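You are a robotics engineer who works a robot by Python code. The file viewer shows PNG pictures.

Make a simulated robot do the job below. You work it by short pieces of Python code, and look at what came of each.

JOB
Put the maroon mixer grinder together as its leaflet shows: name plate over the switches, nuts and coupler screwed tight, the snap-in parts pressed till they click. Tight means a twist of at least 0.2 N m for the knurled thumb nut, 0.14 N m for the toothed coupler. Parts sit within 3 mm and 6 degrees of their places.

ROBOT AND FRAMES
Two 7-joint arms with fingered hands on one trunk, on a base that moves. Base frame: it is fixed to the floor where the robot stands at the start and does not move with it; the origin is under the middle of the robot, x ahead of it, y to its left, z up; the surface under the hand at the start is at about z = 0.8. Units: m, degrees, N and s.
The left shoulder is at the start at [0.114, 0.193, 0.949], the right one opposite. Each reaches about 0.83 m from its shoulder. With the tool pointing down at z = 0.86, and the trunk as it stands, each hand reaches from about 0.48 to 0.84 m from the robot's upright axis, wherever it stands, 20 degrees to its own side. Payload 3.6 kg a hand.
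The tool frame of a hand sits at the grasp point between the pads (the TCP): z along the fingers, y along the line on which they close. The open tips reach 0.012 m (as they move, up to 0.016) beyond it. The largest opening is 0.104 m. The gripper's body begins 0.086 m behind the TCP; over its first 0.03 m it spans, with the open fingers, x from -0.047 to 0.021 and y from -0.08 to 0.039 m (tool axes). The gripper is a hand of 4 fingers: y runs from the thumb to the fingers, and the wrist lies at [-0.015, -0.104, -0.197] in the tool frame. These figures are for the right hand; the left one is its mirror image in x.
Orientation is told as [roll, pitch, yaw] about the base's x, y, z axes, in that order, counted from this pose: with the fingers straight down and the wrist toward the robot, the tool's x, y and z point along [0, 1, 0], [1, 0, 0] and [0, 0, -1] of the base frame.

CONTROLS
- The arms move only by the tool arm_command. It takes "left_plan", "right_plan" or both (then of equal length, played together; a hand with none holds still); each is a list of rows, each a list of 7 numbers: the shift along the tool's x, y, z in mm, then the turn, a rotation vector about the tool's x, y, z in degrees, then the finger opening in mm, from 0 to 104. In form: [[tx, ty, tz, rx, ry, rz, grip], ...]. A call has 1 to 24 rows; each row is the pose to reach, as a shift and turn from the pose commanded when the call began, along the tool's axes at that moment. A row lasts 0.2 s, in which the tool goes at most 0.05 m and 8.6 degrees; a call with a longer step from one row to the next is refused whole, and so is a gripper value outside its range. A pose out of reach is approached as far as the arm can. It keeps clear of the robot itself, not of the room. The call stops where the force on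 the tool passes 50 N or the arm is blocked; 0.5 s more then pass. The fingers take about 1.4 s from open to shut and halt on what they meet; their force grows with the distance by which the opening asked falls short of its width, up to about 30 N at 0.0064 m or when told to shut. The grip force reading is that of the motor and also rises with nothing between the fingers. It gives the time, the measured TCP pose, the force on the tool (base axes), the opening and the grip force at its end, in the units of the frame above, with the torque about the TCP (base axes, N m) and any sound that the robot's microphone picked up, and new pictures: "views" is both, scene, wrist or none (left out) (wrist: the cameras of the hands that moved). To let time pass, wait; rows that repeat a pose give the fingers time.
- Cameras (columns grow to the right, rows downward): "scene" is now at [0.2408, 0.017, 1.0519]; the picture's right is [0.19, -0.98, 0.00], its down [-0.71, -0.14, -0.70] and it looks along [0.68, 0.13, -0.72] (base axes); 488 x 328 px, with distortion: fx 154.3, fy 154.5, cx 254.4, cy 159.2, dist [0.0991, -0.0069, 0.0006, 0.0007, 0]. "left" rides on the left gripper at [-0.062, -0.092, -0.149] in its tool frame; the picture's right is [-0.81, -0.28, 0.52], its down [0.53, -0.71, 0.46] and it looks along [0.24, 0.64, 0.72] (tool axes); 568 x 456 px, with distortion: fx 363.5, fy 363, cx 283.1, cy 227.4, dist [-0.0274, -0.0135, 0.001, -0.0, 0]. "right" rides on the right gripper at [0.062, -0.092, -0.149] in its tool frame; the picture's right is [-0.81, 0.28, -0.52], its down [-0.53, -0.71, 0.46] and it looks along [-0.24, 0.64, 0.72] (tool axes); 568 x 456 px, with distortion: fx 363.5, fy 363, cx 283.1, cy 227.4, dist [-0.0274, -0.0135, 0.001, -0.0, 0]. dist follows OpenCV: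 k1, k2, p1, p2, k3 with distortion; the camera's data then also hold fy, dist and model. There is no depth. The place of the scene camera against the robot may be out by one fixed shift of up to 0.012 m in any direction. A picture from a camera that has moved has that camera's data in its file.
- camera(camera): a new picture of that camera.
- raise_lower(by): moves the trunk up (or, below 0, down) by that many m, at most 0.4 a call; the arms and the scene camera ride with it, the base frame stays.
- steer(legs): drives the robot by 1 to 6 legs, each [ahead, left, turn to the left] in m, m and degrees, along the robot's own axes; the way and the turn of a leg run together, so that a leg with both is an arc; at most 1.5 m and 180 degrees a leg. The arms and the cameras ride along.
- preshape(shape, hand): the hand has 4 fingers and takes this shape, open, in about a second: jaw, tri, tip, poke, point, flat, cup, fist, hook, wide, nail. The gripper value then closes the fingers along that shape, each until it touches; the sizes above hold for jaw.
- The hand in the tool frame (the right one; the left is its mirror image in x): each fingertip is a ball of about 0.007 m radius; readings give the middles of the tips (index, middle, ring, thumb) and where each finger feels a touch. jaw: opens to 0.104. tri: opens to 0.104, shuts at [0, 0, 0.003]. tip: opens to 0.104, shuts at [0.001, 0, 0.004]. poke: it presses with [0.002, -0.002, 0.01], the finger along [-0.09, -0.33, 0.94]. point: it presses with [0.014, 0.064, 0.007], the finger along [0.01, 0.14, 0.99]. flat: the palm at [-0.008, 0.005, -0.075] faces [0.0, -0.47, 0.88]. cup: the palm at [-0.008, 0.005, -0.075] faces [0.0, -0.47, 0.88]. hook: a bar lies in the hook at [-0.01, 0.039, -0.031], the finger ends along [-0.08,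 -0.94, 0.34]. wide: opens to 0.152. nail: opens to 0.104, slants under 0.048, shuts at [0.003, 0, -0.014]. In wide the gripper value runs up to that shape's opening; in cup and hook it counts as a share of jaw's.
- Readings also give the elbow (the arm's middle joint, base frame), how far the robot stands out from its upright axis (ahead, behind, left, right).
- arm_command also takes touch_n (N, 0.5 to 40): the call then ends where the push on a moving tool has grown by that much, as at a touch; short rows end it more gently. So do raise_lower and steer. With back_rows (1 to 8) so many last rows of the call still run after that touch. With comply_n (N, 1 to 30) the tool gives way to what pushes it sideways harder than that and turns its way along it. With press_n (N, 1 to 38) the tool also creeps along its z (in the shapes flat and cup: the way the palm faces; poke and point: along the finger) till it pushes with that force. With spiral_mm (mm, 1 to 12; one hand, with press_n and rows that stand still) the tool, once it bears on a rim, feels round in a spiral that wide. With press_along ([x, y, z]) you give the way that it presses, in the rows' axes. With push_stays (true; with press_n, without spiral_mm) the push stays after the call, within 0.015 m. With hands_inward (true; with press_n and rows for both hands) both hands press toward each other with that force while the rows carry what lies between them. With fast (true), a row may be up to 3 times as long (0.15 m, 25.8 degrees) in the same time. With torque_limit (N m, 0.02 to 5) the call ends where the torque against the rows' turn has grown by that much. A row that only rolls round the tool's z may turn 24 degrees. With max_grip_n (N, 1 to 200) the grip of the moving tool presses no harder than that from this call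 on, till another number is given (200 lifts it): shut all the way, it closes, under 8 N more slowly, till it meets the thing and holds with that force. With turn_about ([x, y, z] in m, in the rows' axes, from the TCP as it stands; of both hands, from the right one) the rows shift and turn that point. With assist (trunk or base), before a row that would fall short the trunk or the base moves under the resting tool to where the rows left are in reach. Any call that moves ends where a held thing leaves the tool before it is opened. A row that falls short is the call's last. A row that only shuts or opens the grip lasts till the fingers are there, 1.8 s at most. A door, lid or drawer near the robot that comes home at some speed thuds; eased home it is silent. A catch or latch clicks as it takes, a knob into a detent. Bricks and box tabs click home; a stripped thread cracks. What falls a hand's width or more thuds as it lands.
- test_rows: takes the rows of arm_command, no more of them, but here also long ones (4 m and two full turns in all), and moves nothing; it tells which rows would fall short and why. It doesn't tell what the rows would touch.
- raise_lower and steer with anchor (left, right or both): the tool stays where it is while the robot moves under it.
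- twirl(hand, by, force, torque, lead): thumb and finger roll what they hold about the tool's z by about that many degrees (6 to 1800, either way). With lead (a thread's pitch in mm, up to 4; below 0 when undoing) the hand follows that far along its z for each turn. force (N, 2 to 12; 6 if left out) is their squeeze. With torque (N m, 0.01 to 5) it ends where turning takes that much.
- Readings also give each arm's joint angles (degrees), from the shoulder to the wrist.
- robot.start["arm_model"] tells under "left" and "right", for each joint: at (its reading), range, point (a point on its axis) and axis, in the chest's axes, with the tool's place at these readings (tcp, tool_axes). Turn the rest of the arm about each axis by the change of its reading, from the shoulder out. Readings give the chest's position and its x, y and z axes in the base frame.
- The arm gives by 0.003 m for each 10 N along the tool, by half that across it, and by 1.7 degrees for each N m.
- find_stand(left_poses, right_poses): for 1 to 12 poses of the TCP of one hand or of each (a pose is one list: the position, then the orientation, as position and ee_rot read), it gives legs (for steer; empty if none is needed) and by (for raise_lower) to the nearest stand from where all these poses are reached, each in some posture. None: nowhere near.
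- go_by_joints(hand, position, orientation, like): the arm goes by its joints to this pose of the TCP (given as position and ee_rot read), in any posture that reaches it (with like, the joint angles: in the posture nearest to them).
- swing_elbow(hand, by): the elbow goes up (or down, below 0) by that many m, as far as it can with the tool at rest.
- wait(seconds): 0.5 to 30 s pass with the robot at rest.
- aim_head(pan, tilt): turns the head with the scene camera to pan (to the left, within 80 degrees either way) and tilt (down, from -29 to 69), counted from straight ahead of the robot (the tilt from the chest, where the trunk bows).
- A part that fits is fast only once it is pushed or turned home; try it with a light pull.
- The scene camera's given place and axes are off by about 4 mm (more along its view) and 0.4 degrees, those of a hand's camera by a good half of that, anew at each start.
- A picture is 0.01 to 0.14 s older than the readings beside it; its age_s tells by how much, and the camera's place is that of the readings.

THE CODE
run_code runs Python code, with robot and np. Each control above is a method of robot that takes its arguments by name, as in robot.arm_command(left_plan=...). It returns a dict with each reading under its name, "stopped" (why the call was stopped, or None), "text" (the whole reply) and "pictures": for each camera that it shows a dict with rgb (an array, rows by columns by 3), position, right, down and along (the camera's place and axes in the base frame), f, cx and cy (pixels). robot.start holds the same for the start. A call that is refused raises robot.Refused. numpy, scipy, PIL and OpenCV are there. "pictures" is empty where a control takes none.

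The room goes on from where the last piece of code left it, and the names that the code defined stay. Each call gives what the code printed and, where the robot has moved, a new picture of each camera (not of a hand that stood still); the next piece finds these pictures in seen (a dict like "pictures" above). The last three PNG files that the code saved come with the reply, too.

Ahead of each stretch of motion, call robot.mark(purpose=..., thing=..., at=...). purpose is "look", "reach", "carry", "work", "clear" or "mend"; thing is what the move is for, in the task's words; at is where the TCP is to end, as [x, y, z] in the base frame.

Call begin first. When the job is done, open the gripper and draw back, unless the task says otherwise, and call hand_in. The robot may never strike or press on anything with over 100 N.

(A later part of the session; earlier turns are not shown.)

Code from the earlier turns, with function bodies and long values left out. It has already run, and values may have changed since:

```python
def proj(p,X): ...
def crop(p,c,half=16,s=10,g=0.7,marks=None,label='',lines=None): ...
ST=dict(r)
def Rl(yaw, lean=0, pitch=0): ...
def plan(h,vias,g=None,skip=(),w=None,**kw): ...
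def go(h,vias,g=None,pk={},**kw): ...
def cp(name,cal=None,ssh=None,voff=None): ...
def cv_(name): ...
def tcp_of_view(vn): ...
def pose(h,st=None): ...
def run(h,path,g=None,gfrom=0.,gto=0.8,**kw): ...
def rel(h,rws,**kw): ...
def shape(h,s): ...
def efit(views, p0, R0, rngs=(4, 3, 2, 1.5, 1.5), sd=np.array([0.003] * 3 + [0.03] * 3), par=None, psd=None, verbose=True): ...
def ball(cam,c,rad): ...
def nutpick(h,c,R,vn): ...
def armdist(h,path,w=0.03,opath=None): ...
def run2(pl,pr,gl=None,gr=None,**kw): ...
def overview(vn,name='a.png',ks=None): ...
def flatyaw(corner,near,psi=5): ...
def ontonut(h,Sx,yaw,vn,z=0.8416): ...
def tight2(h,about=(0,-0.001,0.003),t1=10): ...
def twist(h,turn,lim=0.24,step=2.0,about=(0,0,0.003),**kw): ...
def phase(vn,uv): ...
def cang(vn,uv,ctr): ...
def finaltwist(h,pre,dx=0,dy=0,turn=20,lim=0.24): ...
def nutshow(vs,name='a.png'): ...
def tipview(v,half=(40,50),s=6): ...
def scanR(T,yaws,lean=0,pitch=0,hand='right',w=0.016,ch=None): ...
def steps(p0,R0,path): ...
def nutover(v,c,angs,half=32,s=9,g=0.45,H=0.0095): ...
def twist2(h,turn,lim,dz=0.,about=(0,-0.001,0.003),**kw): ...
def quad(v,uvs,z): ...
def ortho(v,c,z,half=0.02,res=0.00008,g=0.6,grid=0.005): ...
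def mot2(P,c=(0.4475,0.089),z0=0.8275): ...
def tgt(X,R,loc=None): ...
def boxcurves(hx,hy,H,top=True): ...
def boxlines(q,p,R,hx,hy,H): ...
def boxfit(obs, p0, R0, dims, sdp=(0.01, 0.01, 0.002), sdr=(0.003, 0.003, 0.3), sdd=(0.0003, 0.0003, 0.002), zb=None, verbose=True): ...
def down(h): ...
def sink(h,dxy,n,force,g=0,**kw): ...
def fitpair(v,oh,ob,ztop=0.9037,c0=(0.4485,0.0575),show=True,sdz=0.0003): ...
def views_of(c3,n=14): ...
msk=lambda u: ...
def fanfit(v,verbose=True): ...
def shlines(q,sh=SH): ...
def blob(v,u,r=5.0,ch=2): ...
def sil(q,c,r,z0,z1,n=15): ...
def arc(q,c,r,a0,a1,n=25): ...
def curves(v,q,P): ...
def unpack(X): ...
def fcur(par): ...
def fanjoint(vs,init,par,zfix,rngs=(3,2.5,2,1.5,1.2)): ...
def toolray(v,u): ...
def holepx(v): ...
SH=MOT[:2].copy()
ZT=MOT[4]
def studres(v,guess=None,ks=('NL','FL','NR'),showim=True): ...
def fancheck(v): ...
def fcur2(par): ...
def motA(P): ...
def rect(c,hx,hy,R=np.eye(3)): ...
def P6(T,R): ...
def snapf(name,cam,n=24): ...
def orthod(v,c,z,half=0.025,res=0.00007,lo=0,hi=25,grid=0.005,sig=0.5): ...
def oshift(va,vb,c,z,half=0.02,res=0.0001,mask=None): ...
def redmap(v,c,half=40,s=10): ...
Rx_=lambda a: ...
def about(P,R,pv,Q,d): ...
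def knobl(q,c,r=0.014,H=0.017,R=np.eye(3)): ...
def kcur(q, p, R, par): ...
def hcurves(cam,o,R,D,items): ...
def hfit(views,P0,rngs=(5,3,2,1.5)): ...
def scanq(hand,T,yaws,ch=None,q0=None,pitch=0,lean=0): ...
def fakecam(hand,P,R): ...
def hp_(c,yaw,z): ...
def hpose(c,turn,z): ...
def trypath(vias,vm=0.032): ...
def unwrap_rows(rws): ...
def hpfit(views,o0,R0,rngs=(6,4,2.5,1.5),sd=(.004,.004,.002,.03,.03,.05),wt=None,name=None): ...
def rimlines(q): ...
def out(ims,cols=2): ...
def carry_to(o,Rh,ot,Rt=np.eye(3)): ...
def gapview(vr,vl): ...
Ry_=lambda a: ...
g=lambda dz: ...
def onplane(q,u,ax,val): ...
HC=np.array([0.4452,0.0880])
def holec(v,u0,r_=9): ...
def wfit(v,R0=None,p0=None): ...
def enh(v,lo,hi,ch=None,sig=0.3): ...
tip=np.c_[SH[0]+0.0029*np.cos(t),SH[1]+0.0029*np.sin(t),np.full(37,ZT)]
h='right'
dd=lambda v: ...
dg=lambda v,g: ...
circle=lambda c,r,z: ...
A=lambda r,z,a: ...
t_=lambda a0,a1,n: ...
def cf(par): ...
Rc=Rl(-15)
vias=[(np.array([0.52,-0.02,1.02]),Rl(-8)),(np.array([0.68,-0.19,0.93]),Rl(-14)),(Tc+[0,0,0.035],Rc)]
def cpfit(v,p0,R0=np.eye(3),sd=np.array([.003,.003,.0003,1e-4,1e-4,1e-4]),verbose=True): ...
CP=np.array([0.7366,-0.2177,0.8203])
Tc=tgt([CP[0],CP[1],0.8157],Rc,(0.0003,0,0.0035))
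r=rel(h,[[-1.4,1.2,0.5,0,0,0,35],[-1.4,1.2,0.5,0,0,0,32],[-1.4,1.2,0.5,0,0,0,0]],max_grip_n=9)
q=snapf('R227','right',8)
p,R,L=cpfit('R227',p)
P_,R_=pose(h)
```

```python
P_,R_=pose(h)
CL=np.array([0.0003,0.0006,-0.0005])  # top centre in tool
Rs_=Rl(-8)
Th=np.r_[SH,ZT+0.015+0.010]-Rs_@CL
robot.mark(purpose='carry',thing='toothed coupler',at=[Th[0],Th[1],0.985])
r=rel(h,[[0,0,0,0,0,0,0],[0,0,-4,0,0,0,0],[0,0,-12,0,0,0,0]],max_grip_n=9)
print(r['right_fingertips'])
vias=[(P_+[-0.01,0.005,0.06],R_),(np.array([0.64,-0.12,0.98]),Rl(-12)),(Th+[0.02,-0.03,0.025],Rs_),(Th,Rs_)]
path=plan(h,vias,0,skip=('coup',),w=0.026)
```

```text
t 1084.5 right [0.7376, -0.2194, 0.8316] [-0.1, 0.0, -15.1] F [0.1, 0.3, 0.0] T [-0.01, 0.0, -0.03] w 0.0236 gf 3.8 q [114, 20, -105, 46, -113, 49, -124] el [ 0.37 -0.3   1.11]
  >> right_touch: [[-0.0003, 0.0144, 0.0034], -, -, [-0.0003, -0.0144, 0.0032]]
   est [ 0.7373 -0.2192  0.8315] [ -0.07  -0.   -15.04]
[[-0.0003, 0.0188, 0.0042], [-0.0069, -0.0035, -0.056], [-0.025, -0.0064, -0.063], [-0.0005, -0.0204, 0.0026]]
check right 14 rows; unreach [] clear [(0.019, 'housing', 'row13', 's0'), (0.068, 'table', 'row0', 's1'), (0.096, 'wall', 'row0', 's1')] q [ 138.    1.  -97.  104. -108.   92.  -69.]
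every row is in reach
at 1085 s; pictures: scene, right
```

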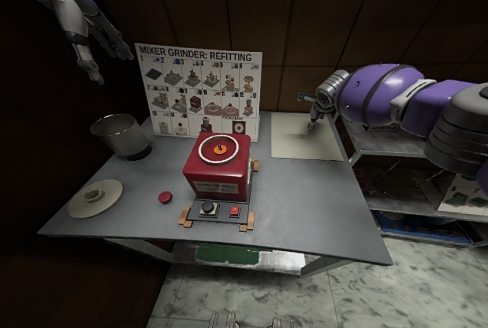

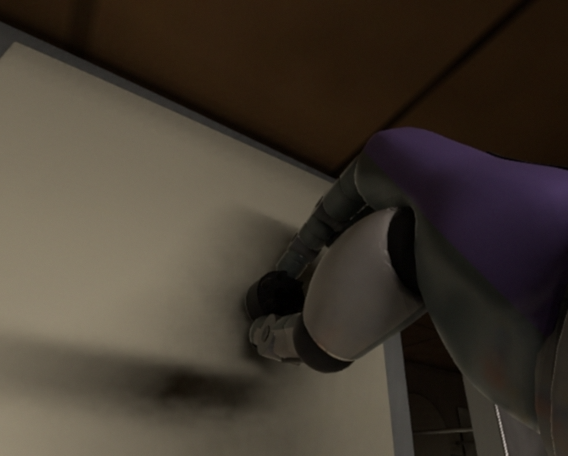

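```python
r=run(h,path,0)
print(r['right_fingertips'])
q=snapf('R228','right',12)
P_,R_=pose(h)
def cpheld(v,verbose=True,R0=None):
    q=cp(v);P_,R_=tcp_of_view(v);p0=P_+R_@CL;d=q['position']-p0;az=np.degrees(np.arctan2(d[1],d[0]))
    cs=[A(0.0131,0,t_(az-135,az-95,10)),A(0.0131,0,t_(az-85,az-15,16)),A(0.0131,-0.015,t_(az-80,az+10,24)),A(0.004,0,t_(0,345,24))]
    a=np.radians(az-86);cs.append(np.c_[np.full(8,0.0131*np.cos(a)),np.full(8,0.0131*np.sin(a)),np.linspace(-0.002,-0.013,8)])
    p,R=efit([(q,cs)],p0,np.eye(3) if R0 is None else R0,rngs=(3,2,1.5,1.2),sd=np.array([.002,.002,.0006,.08,.08,1e-4]),verbose=verbose)
    print(v,'top in tool',(R_.T@(p-P_)*1000).round(2),'normal',np.degrees(R[:,2][:2]).round(1),'bottom',(R_.T@(p-0.015*R[:,2]-P_)*1000).round(2))
    return p,R,[proj(q,p+C@R.T) for C in cs]
p,R,L=cpheld('R228')
c=proj(q,p[None])[0]+[-10,5]
out([crop(cv_('R228'),c,60,7,0.45,lines=L+[proj(q,tip),proj(q,circle(SH,0.016,0.956))]),crop(cv_('R228'),c,60,7,0.45)],2)
```

```text
t 1087.8 right [0.4456, 0.0864, 0.9949] [-0.1, 0.2, -7.9] F [0.6, -0.1, 0.1] T [0.0, -0.02, -0.02] w 0.0241 gf 4.6 q [138, 1, -97, 104, -108, 92, -69] el [ 0.37 -0.2   1.24]
  >> right_touch: [[-0.0012, 0.0148, 0.0037], -, -, [0.0005, -0.0137, 0.0034]]
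   est [0.4458 0.0863 0.9949] [-0.07  0.15 -7.93]
[[-0.0003, 0.0188, 0.0042], [-0.0069, -0.0035, -0.056], [-0.025, -0.0044, -0.064], [-0.0005, -0.0204, 0.0026]]
efit [446.51  86.35 995.21] res [-0.26, 0.0, 0.0, 0.02, 0.07] par []
R228 top in tool [-0.11  0.6  -0.22] normal [ 1.2 -2.5] bottom [ 0.51  0.24 14.77]
at 1088 s; pictures: scene, right, v32.png
```

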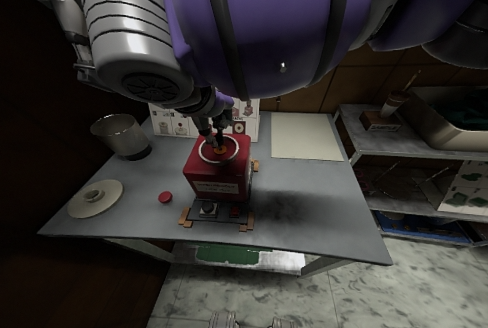

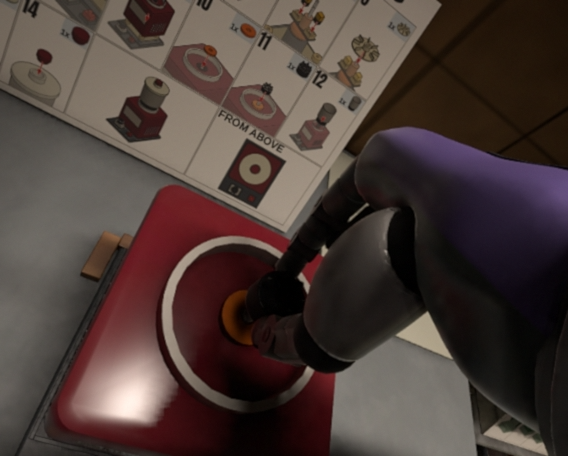

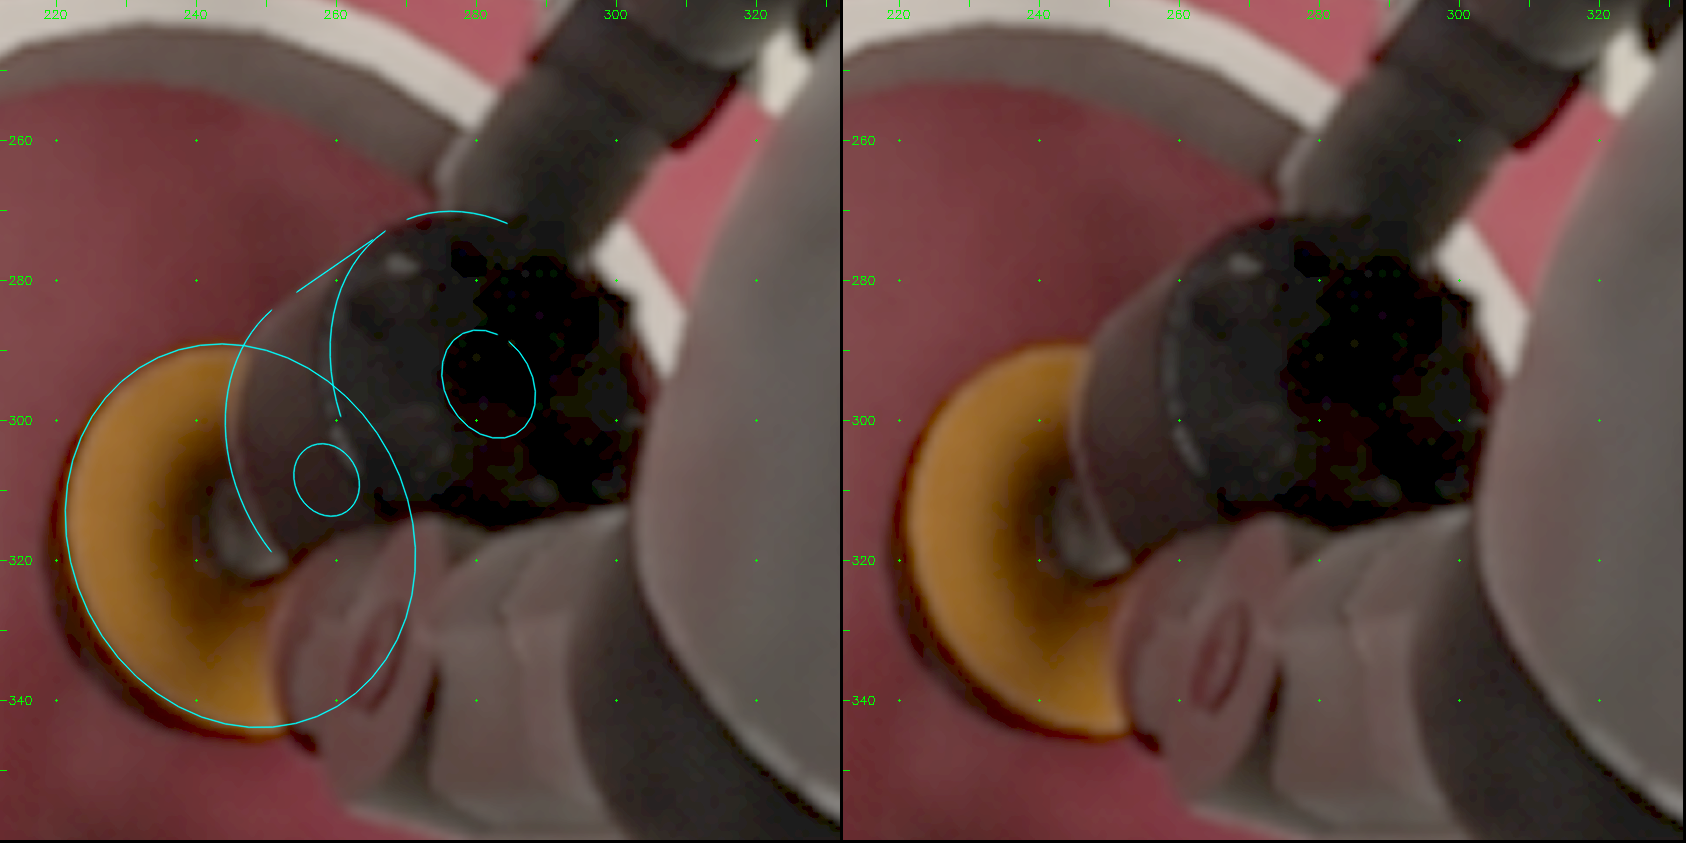

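```python
def ringref(v,a0=-10,a1=215):
    q=cp(v)
    cs=[A(0.044,0,t_(a0,a1,50)),A(0.0491,0,t_(a0,a1,50))]
    p,R=efit([(q,cs)],np.r_[HC,0.963],np.eye(3),rngs=(3,2,1.5),sd=np.array([.003,.003,1e-5,1e-5,1e-5,1e-5]),verbose=False)
    return p
for v in ['R215','R218','R220','R221','R222','R224','R228']:
    c_=ringref(v);P_,R_=tcp_of_view(v);s=np.r_[SH+(c_-ringref('R215'))[:2],ZT]
    print(v,(c_*1000).round(2),'shaft tip in tool',(R_.T@(s-P_)*1000).round(2))
ql=snapf('L57','left',12)
c=proj(ql,p[None])[0];print(c)
cl=[proj(ql,p+circle((0,0),0.0131,0)@R.T),proj(ql,p+circle((0,0),0.0131,-0.015)@R.T),proj(ql,tip),proj(ql,circle(SH,0.016,0.956))]
out([crop(cv_('L57'),c+[0,8],40,10,0.45,lines=cl),crop(cv_('L57'),c+[0,8],40,10,0.45)],2)
```

```text
R215 [445.58  87.35 963.  ] shaft tip in tool [ 4.12 -0.17 19.25]
R218 [445.93  87.56 963.  ] shaft tip in tool [ 4.12  0.09 -5.9 ]
R220 [446.09  87.78 963.  ] shaft tip in tool [  5.35  -0.41 -11.06]
R221 [445.66  87.4  963.  ] shaft tip in tool [  4.9   -0.79 -16.22]
R222 [445.49  87.5  963.  ] shaft tip in tool [  5.33  -0.93 -19.66]
R224 [446.39  87.61 963.  ] shaft tip in tool [ 3.88  0.47 25.04]
R228 [445.11  87.43 963.  ] shaft tip in tool [-0.02  0.58 24.75]
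[770.6548 352.6002]
at 1088 s; pictures: v33.png
```

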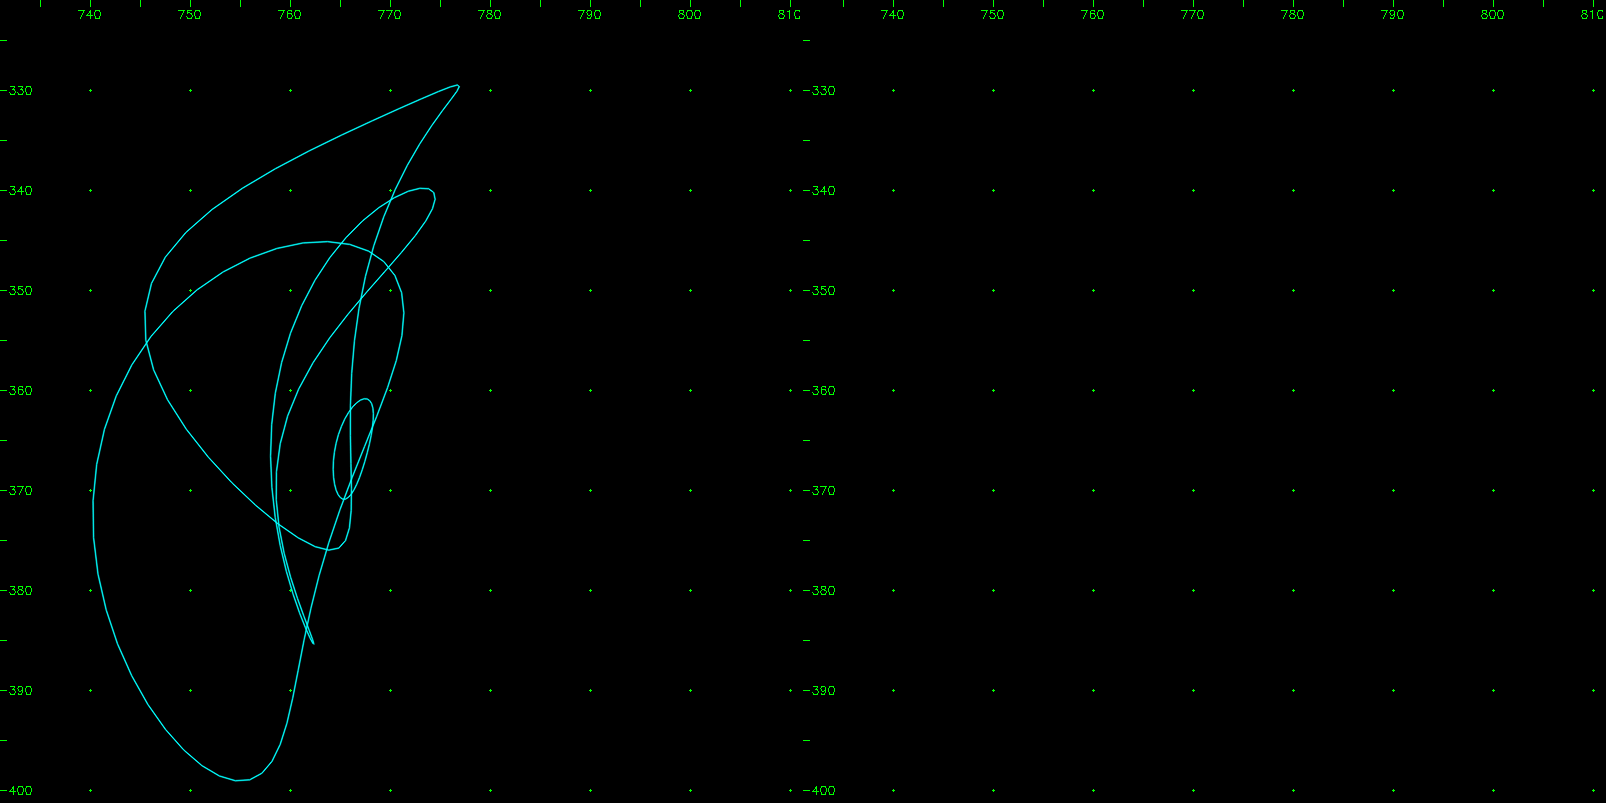

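```python
r=rel(h,[[-0.4,0.5,3,0,0,0,0],[-0.5,0.6,6,0,0,0,0],[-0.5,0.6,8,0,0,0,0]])
q=snapf('R229','right',12)
def shaft_tool(v):
    c_=ringref(v);P_,R_=tcp_of_view(v);s=np.r_[SH+(c_-RC15)[:2],ZT];return (R_.T@(s-P_)*1000).round(2),s
RC15=ringref('R215')
p,R,L=cpheld('R229');st,s_=shaft_tool('R229');print(st)
c=proj(q,p[None])[0]+[-10,5]
out([crop(cv_('R229'),c,50,8,0.45,lines=L+[proj(q,circle(s_,0.0029,ZT)),proj(q,circle(s_,0.016,0.956))]),crop(enh('R229',0,40),c,50,8,0.8)],2)
```

```text
t 1088.7 right [0.4455, 0.0848, 0.9865] [0.0, 0.2, -7.9] F [-0.2, -0.4, 0.1] T [-0.03, 0.01, 0.0] w 0.024 gf 4.4 q [138, 1, -98, 105, -109, 92, -68] el [ 0.37 -0.2   1.23]
  >> right_touch: [[-0.0014, 0.0132, 0.0041], -, -, [0.0, -0.0139, 0.0026]]
   est [0.4461 0.0856 0.9868] [-0.01  0.15 -7.92]
efit [445.3   86.77 989.88] res [-0.02, 0.1, 0.02, 0.0, 0.0] par []
R229 top in tool [ 1.05 -1.25 -2.81] normal [1.6 2.3] bottom [ 0.41 -1.55 12.18]
[ 1.17  0.54 16.83]
at 1089 s; pictures: scene, right, v34.png
```

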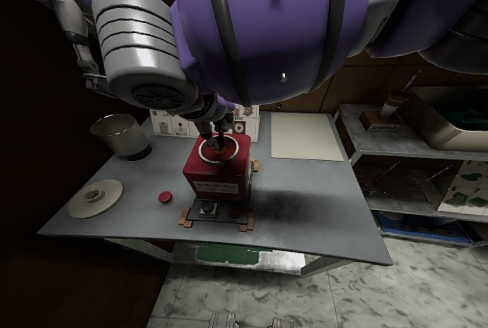

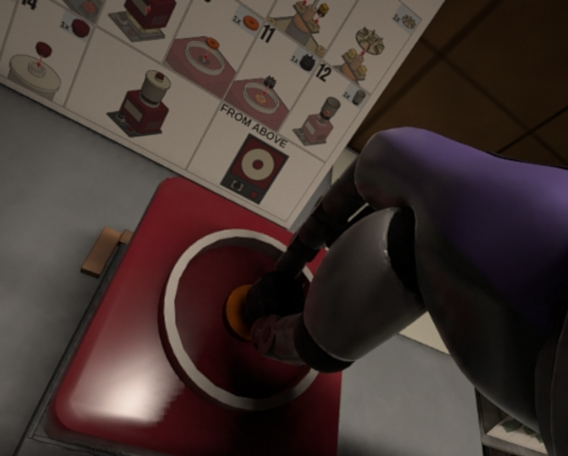

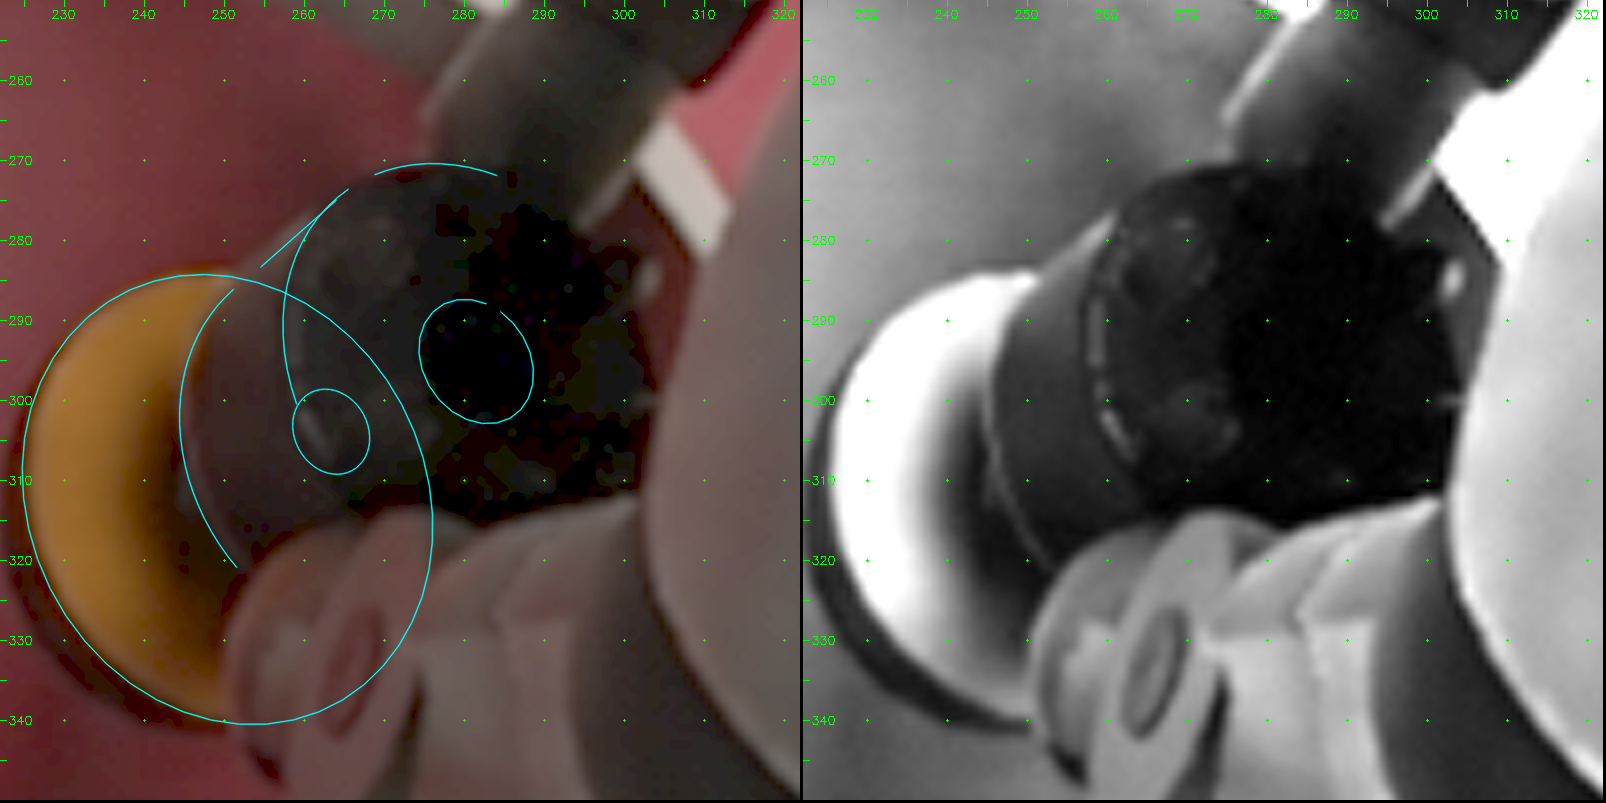

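```python
r=rel(h,[[0.7,0.5,z,0,0,0,0] for z in (0.3,1.2,2.2,3.2,4.2,5.2,6.2,7.5)],touch_n=2.2)
print(r['right_fingertips'])
q=snapf('R230','right',12)
p,R,L=cpheld('R230');st,s_=shaft_tool('R230');print(st)
c=proj(q,p[None])[0]+[-10,5]
out([crop(cv_('R230'),c,50,8,0.45,lines=L+[proj(q,circle(s_,0.0029,ZT)),proj(q,circle(s_,0.016,0.956))]),crop(enh('R230',0,40),c,50,8,0.8)],2)
```

```text
STOP: stopped in row 8 (right hand): the force on the tool changed by as much as was asked; the commanded pose now lies on the row's line, as far along as the tool got
t 1091.3 right [0.4472, 0.086, 0.9793] [-0.1, 0.2, -7.9] F [1.6, 1.7, -0.3] T [0.01, -0.02, 0.03] w 0.0194 gf 6.5 q [137, 1, -98, 105, -110, 92, -68] el [ 0.37 -0.2   1.23]
  >> right_touch: [[0.0011, 0.0129, 0.0031], -, -, [-0.0004, -0.0114, 0.003]]
   est [0.447  0.0862 0.9793] [-0.02  0.15 -7.91]
[[0.0007, 0.017, 0.0042], [-0.0074, -0.0022, -0.058], [-0.025, -0.0048, -0.0653], [0.0006, -0.015, 0.0023]]
efit [446.27  87.51 979.25] res [0.0, 0.0, -0.04, 0.0, 0.0] par []
R230 top in tool [ 1.1  -1.03  0.08] normal [-3.9 -0.5] bottom [ 1.38  0.01 15.04]
[ 0.43 -0.01  9.09]
at 1091 s; pictures: scene, right, v35.png
```

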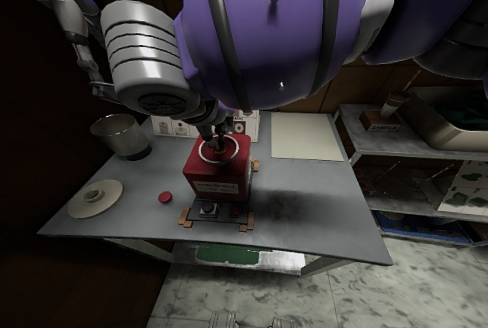

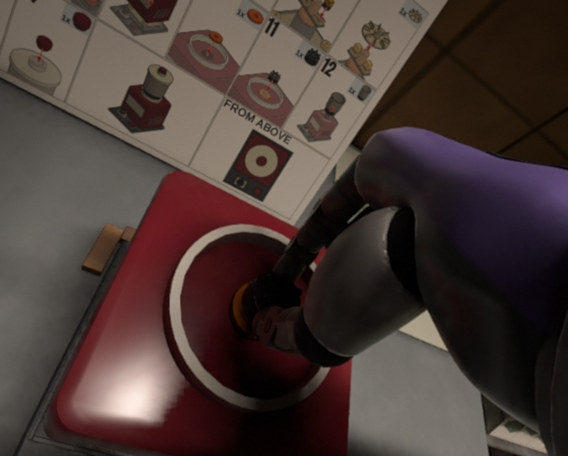

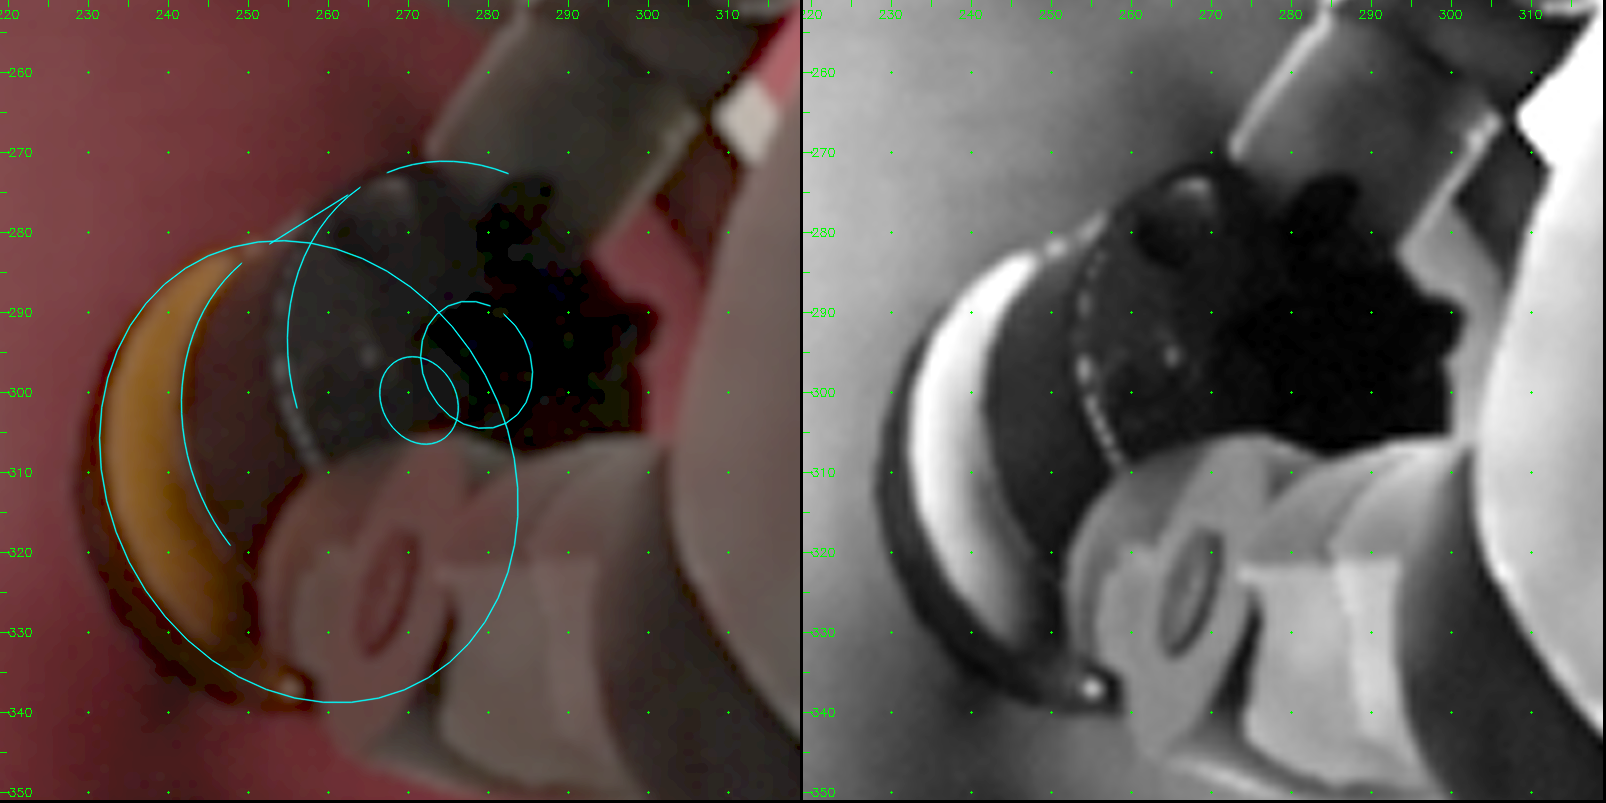

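```python
robot.mark(purpose='work',thing='toothed coupler',at=[0.447,0.0864,0.971])
r=sink(h,(0.2,0.2),4,2.0)
q=snapf('R231','right',12)
p,R,L=cpheld('R231');st,s_=shaft_tool('R231');print(st)
c=proj(q,p[None])[0]+[-10,5]
out([crop(cv_('R231'),c,50,8,0.45,lines=L+[proj(q,circle(s_,0.0029,ZT)),proj(q,circle(s_,0.016,0.956))]),crop(enh('R231',0,40),c,50,8,0.8)],2)
```

```text
t 1092.3 right [0.4471, 0.0864, 0.9789] [0.0, 0.2, -7.9] F [0.8, 0.5, 2.6] T [0.04, 0.02, 0.0] w 0.0183 gf 8.8 q [137, 1, -98, 105, -110, 92, -68] el [ 0.37 -0.2   1.23]
  >> right_touch: [[-0.0002, 0.0131, 0.0037], -, -, [-0.0002, -0.0121, 0.0032]]
   est [0.4471 0.0864 0.9789] [ 0.   0.2 -7.9]
[-0.0004, 0.0156, 0.0042] [0.0002, -0.0148, 0.0022]
efit [446.06  87.6  979.04] res [-0.07, 0.0, -0.0, 0.01, 0.0] par []
R231 top in tool [ 0.71 -1.32 -0.15] normal [-7.8  0.2] bottom [ 0.93  0.76 14.7 ]
[0.06 0.15 8.64]
at 1092 s; pictures: scene, v36.png
```

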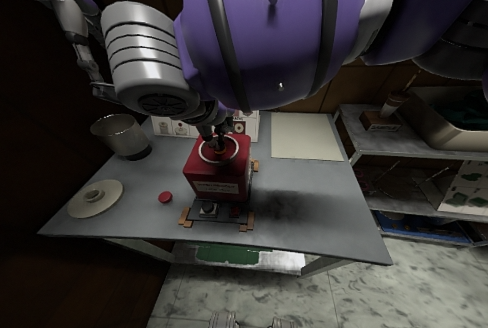

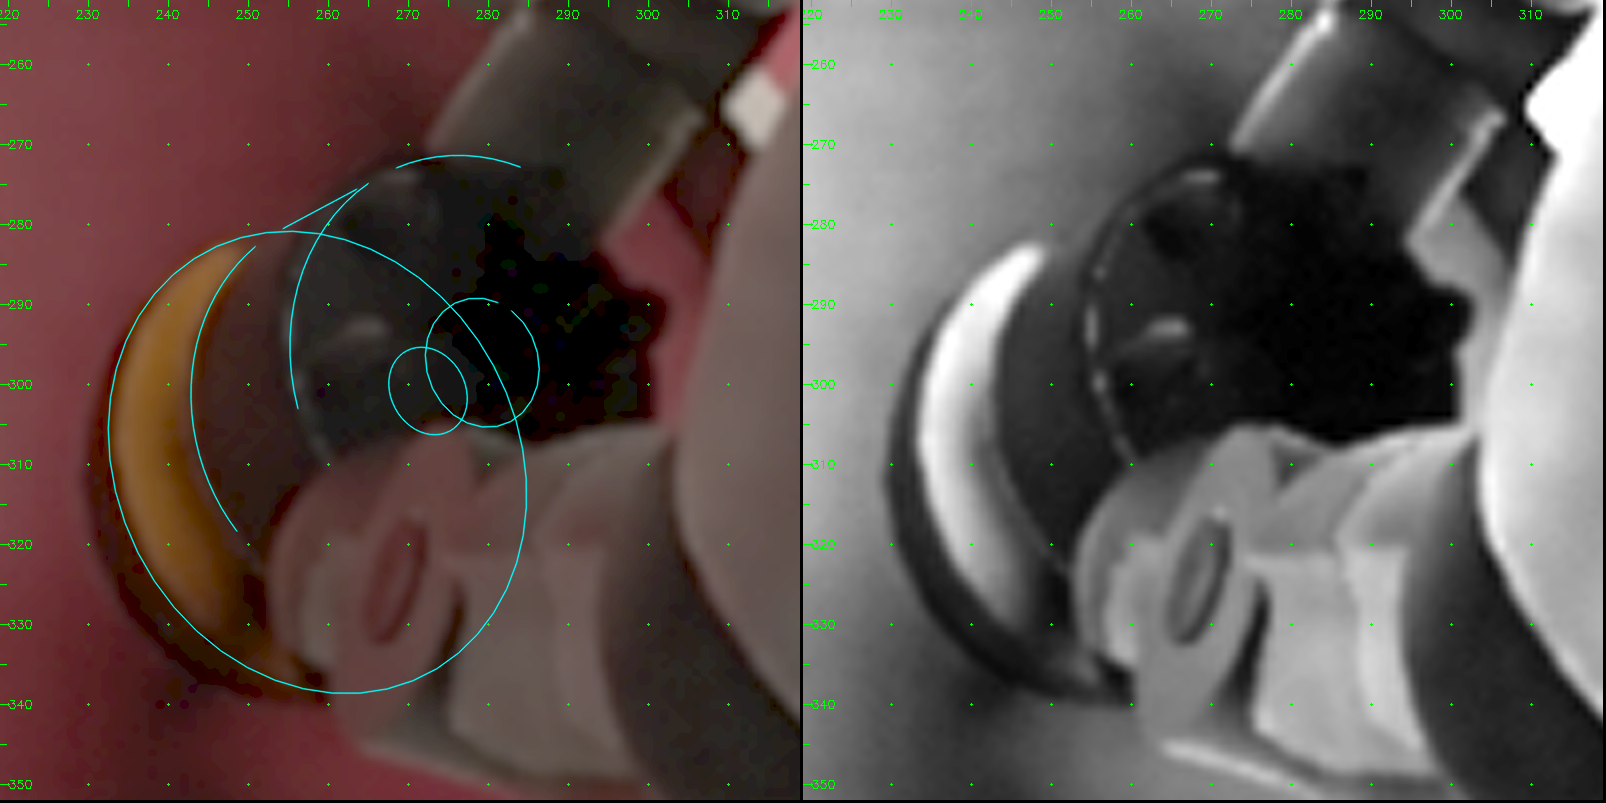

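```python
def cpshow(v,zs,half=45,s=9,hi=40):
    q=cp(v);st,s_=shaft_tool(v);P_,R_=tcp_of_view(v);s_=s_+R_@np.array([-0.0002,0.0004,0]);ims=[]
    c=proj(q,np.r_[s_[:2],zs[0]][None])[0]+[-8,4]
    for z in zs:
        L=[proj(q,circle(s_,0.013,z)),proj(q,circle(s_,0.013,z-0.015))]
        ims.append(crop(enh(v,0,hi),c,half,s,0.7,lines=L,label='%s top %.4f (tool z %.1f)'%(v,z,(P_[2]-z)*1000)))
    return ims
out(cpshow('R231',[0.9795,0.9775,0.9755])+[crop(enh('R231',0,40),proj(cp('R231'),np.r_[SH,0.9795][None])[0]+[-8,4],45,9,0.7)],2)
```

```text
at 1092 s; pictures: v37.png
```

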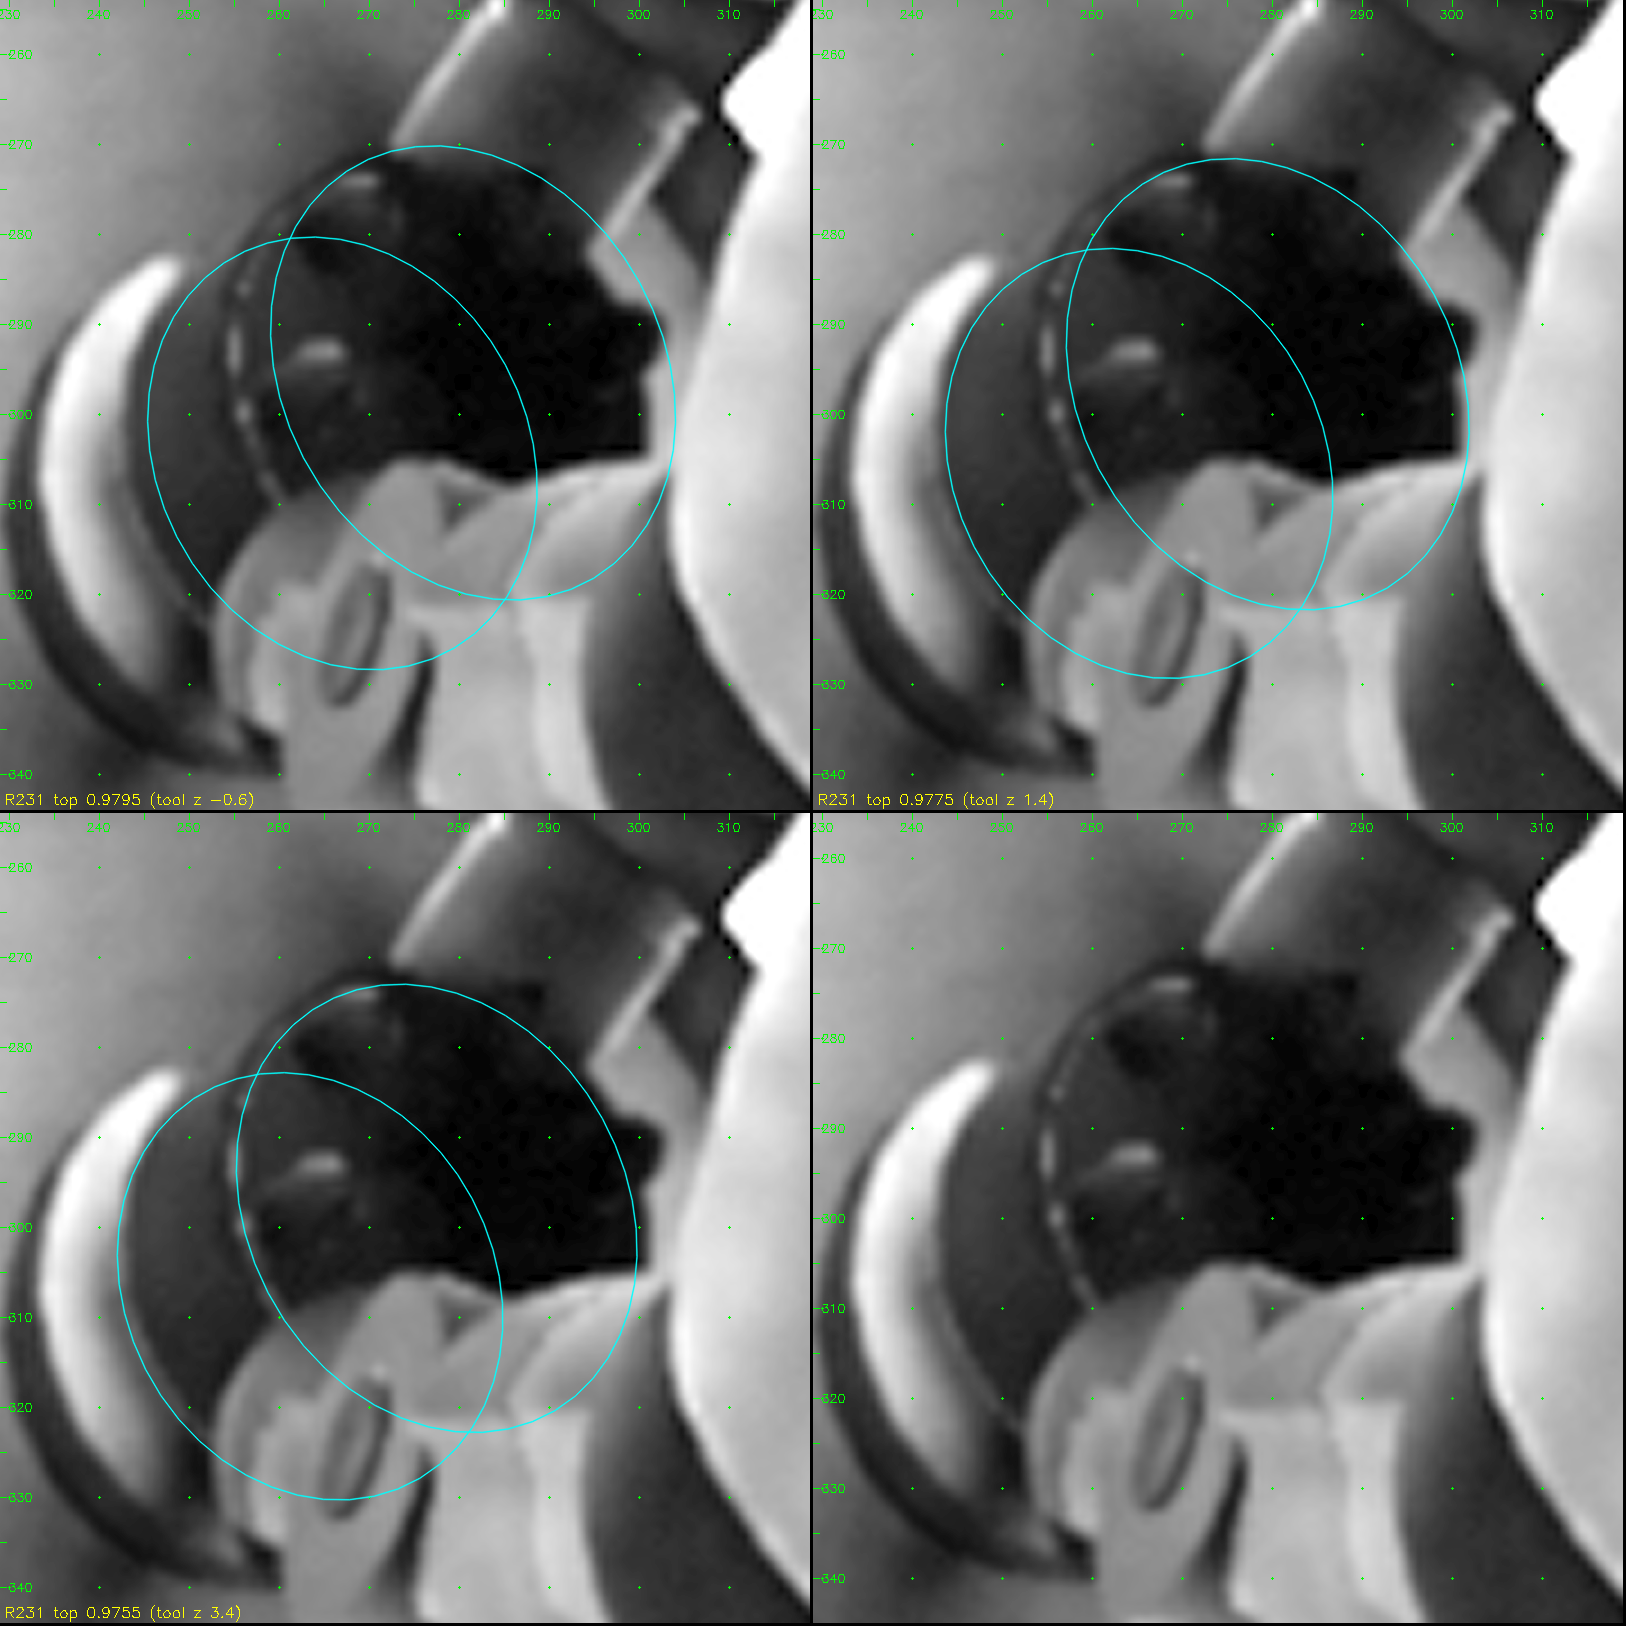

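```python
r=rel(h,[[0,0,0,0,0,0,33],[0,0,1.5,0,0,0,33],[0,0,3.0,0,0,0,33],[0,0,3.0,0,0,0,33]])
print(r['right_fingertips'])
q=snapf('R232','right',12)
st,s_=shaft_tool('R232');print(st)
out(cpshow('R232',[0.9775,0.9755])+[crop(enh('R232',0,40),proj(cp('R232'),np.r_[SH,0.9795][None])[0]+[-8,4],45,9,0.7)],2)
```

```text
t 1094.2 right [0.4462, 0.0855, 0.9754] [-0.1, 0.2, -7.9] F [0.5, 0.2, -0.2] T [0.03, 0.01, 0.01] w 0.0339 gf 0.1 q [136, 1, -99, 105, -111, 91, -67] el [ 0.37 -0.2   1.23]
   est [0.4469 0.0864 0.9757] [ 0.01  0.16 -7.87]
[[-0.0004, 0.0232, 0.0034], [-0.009, -0.0037, -0.0471], [-0.0247, -0.0077, -0.0558], [0.0005, -0.0242, 0.0034]]
[0.53 0.85 5.02]
at 1094 s; pictures: scene, right, v38.png
```

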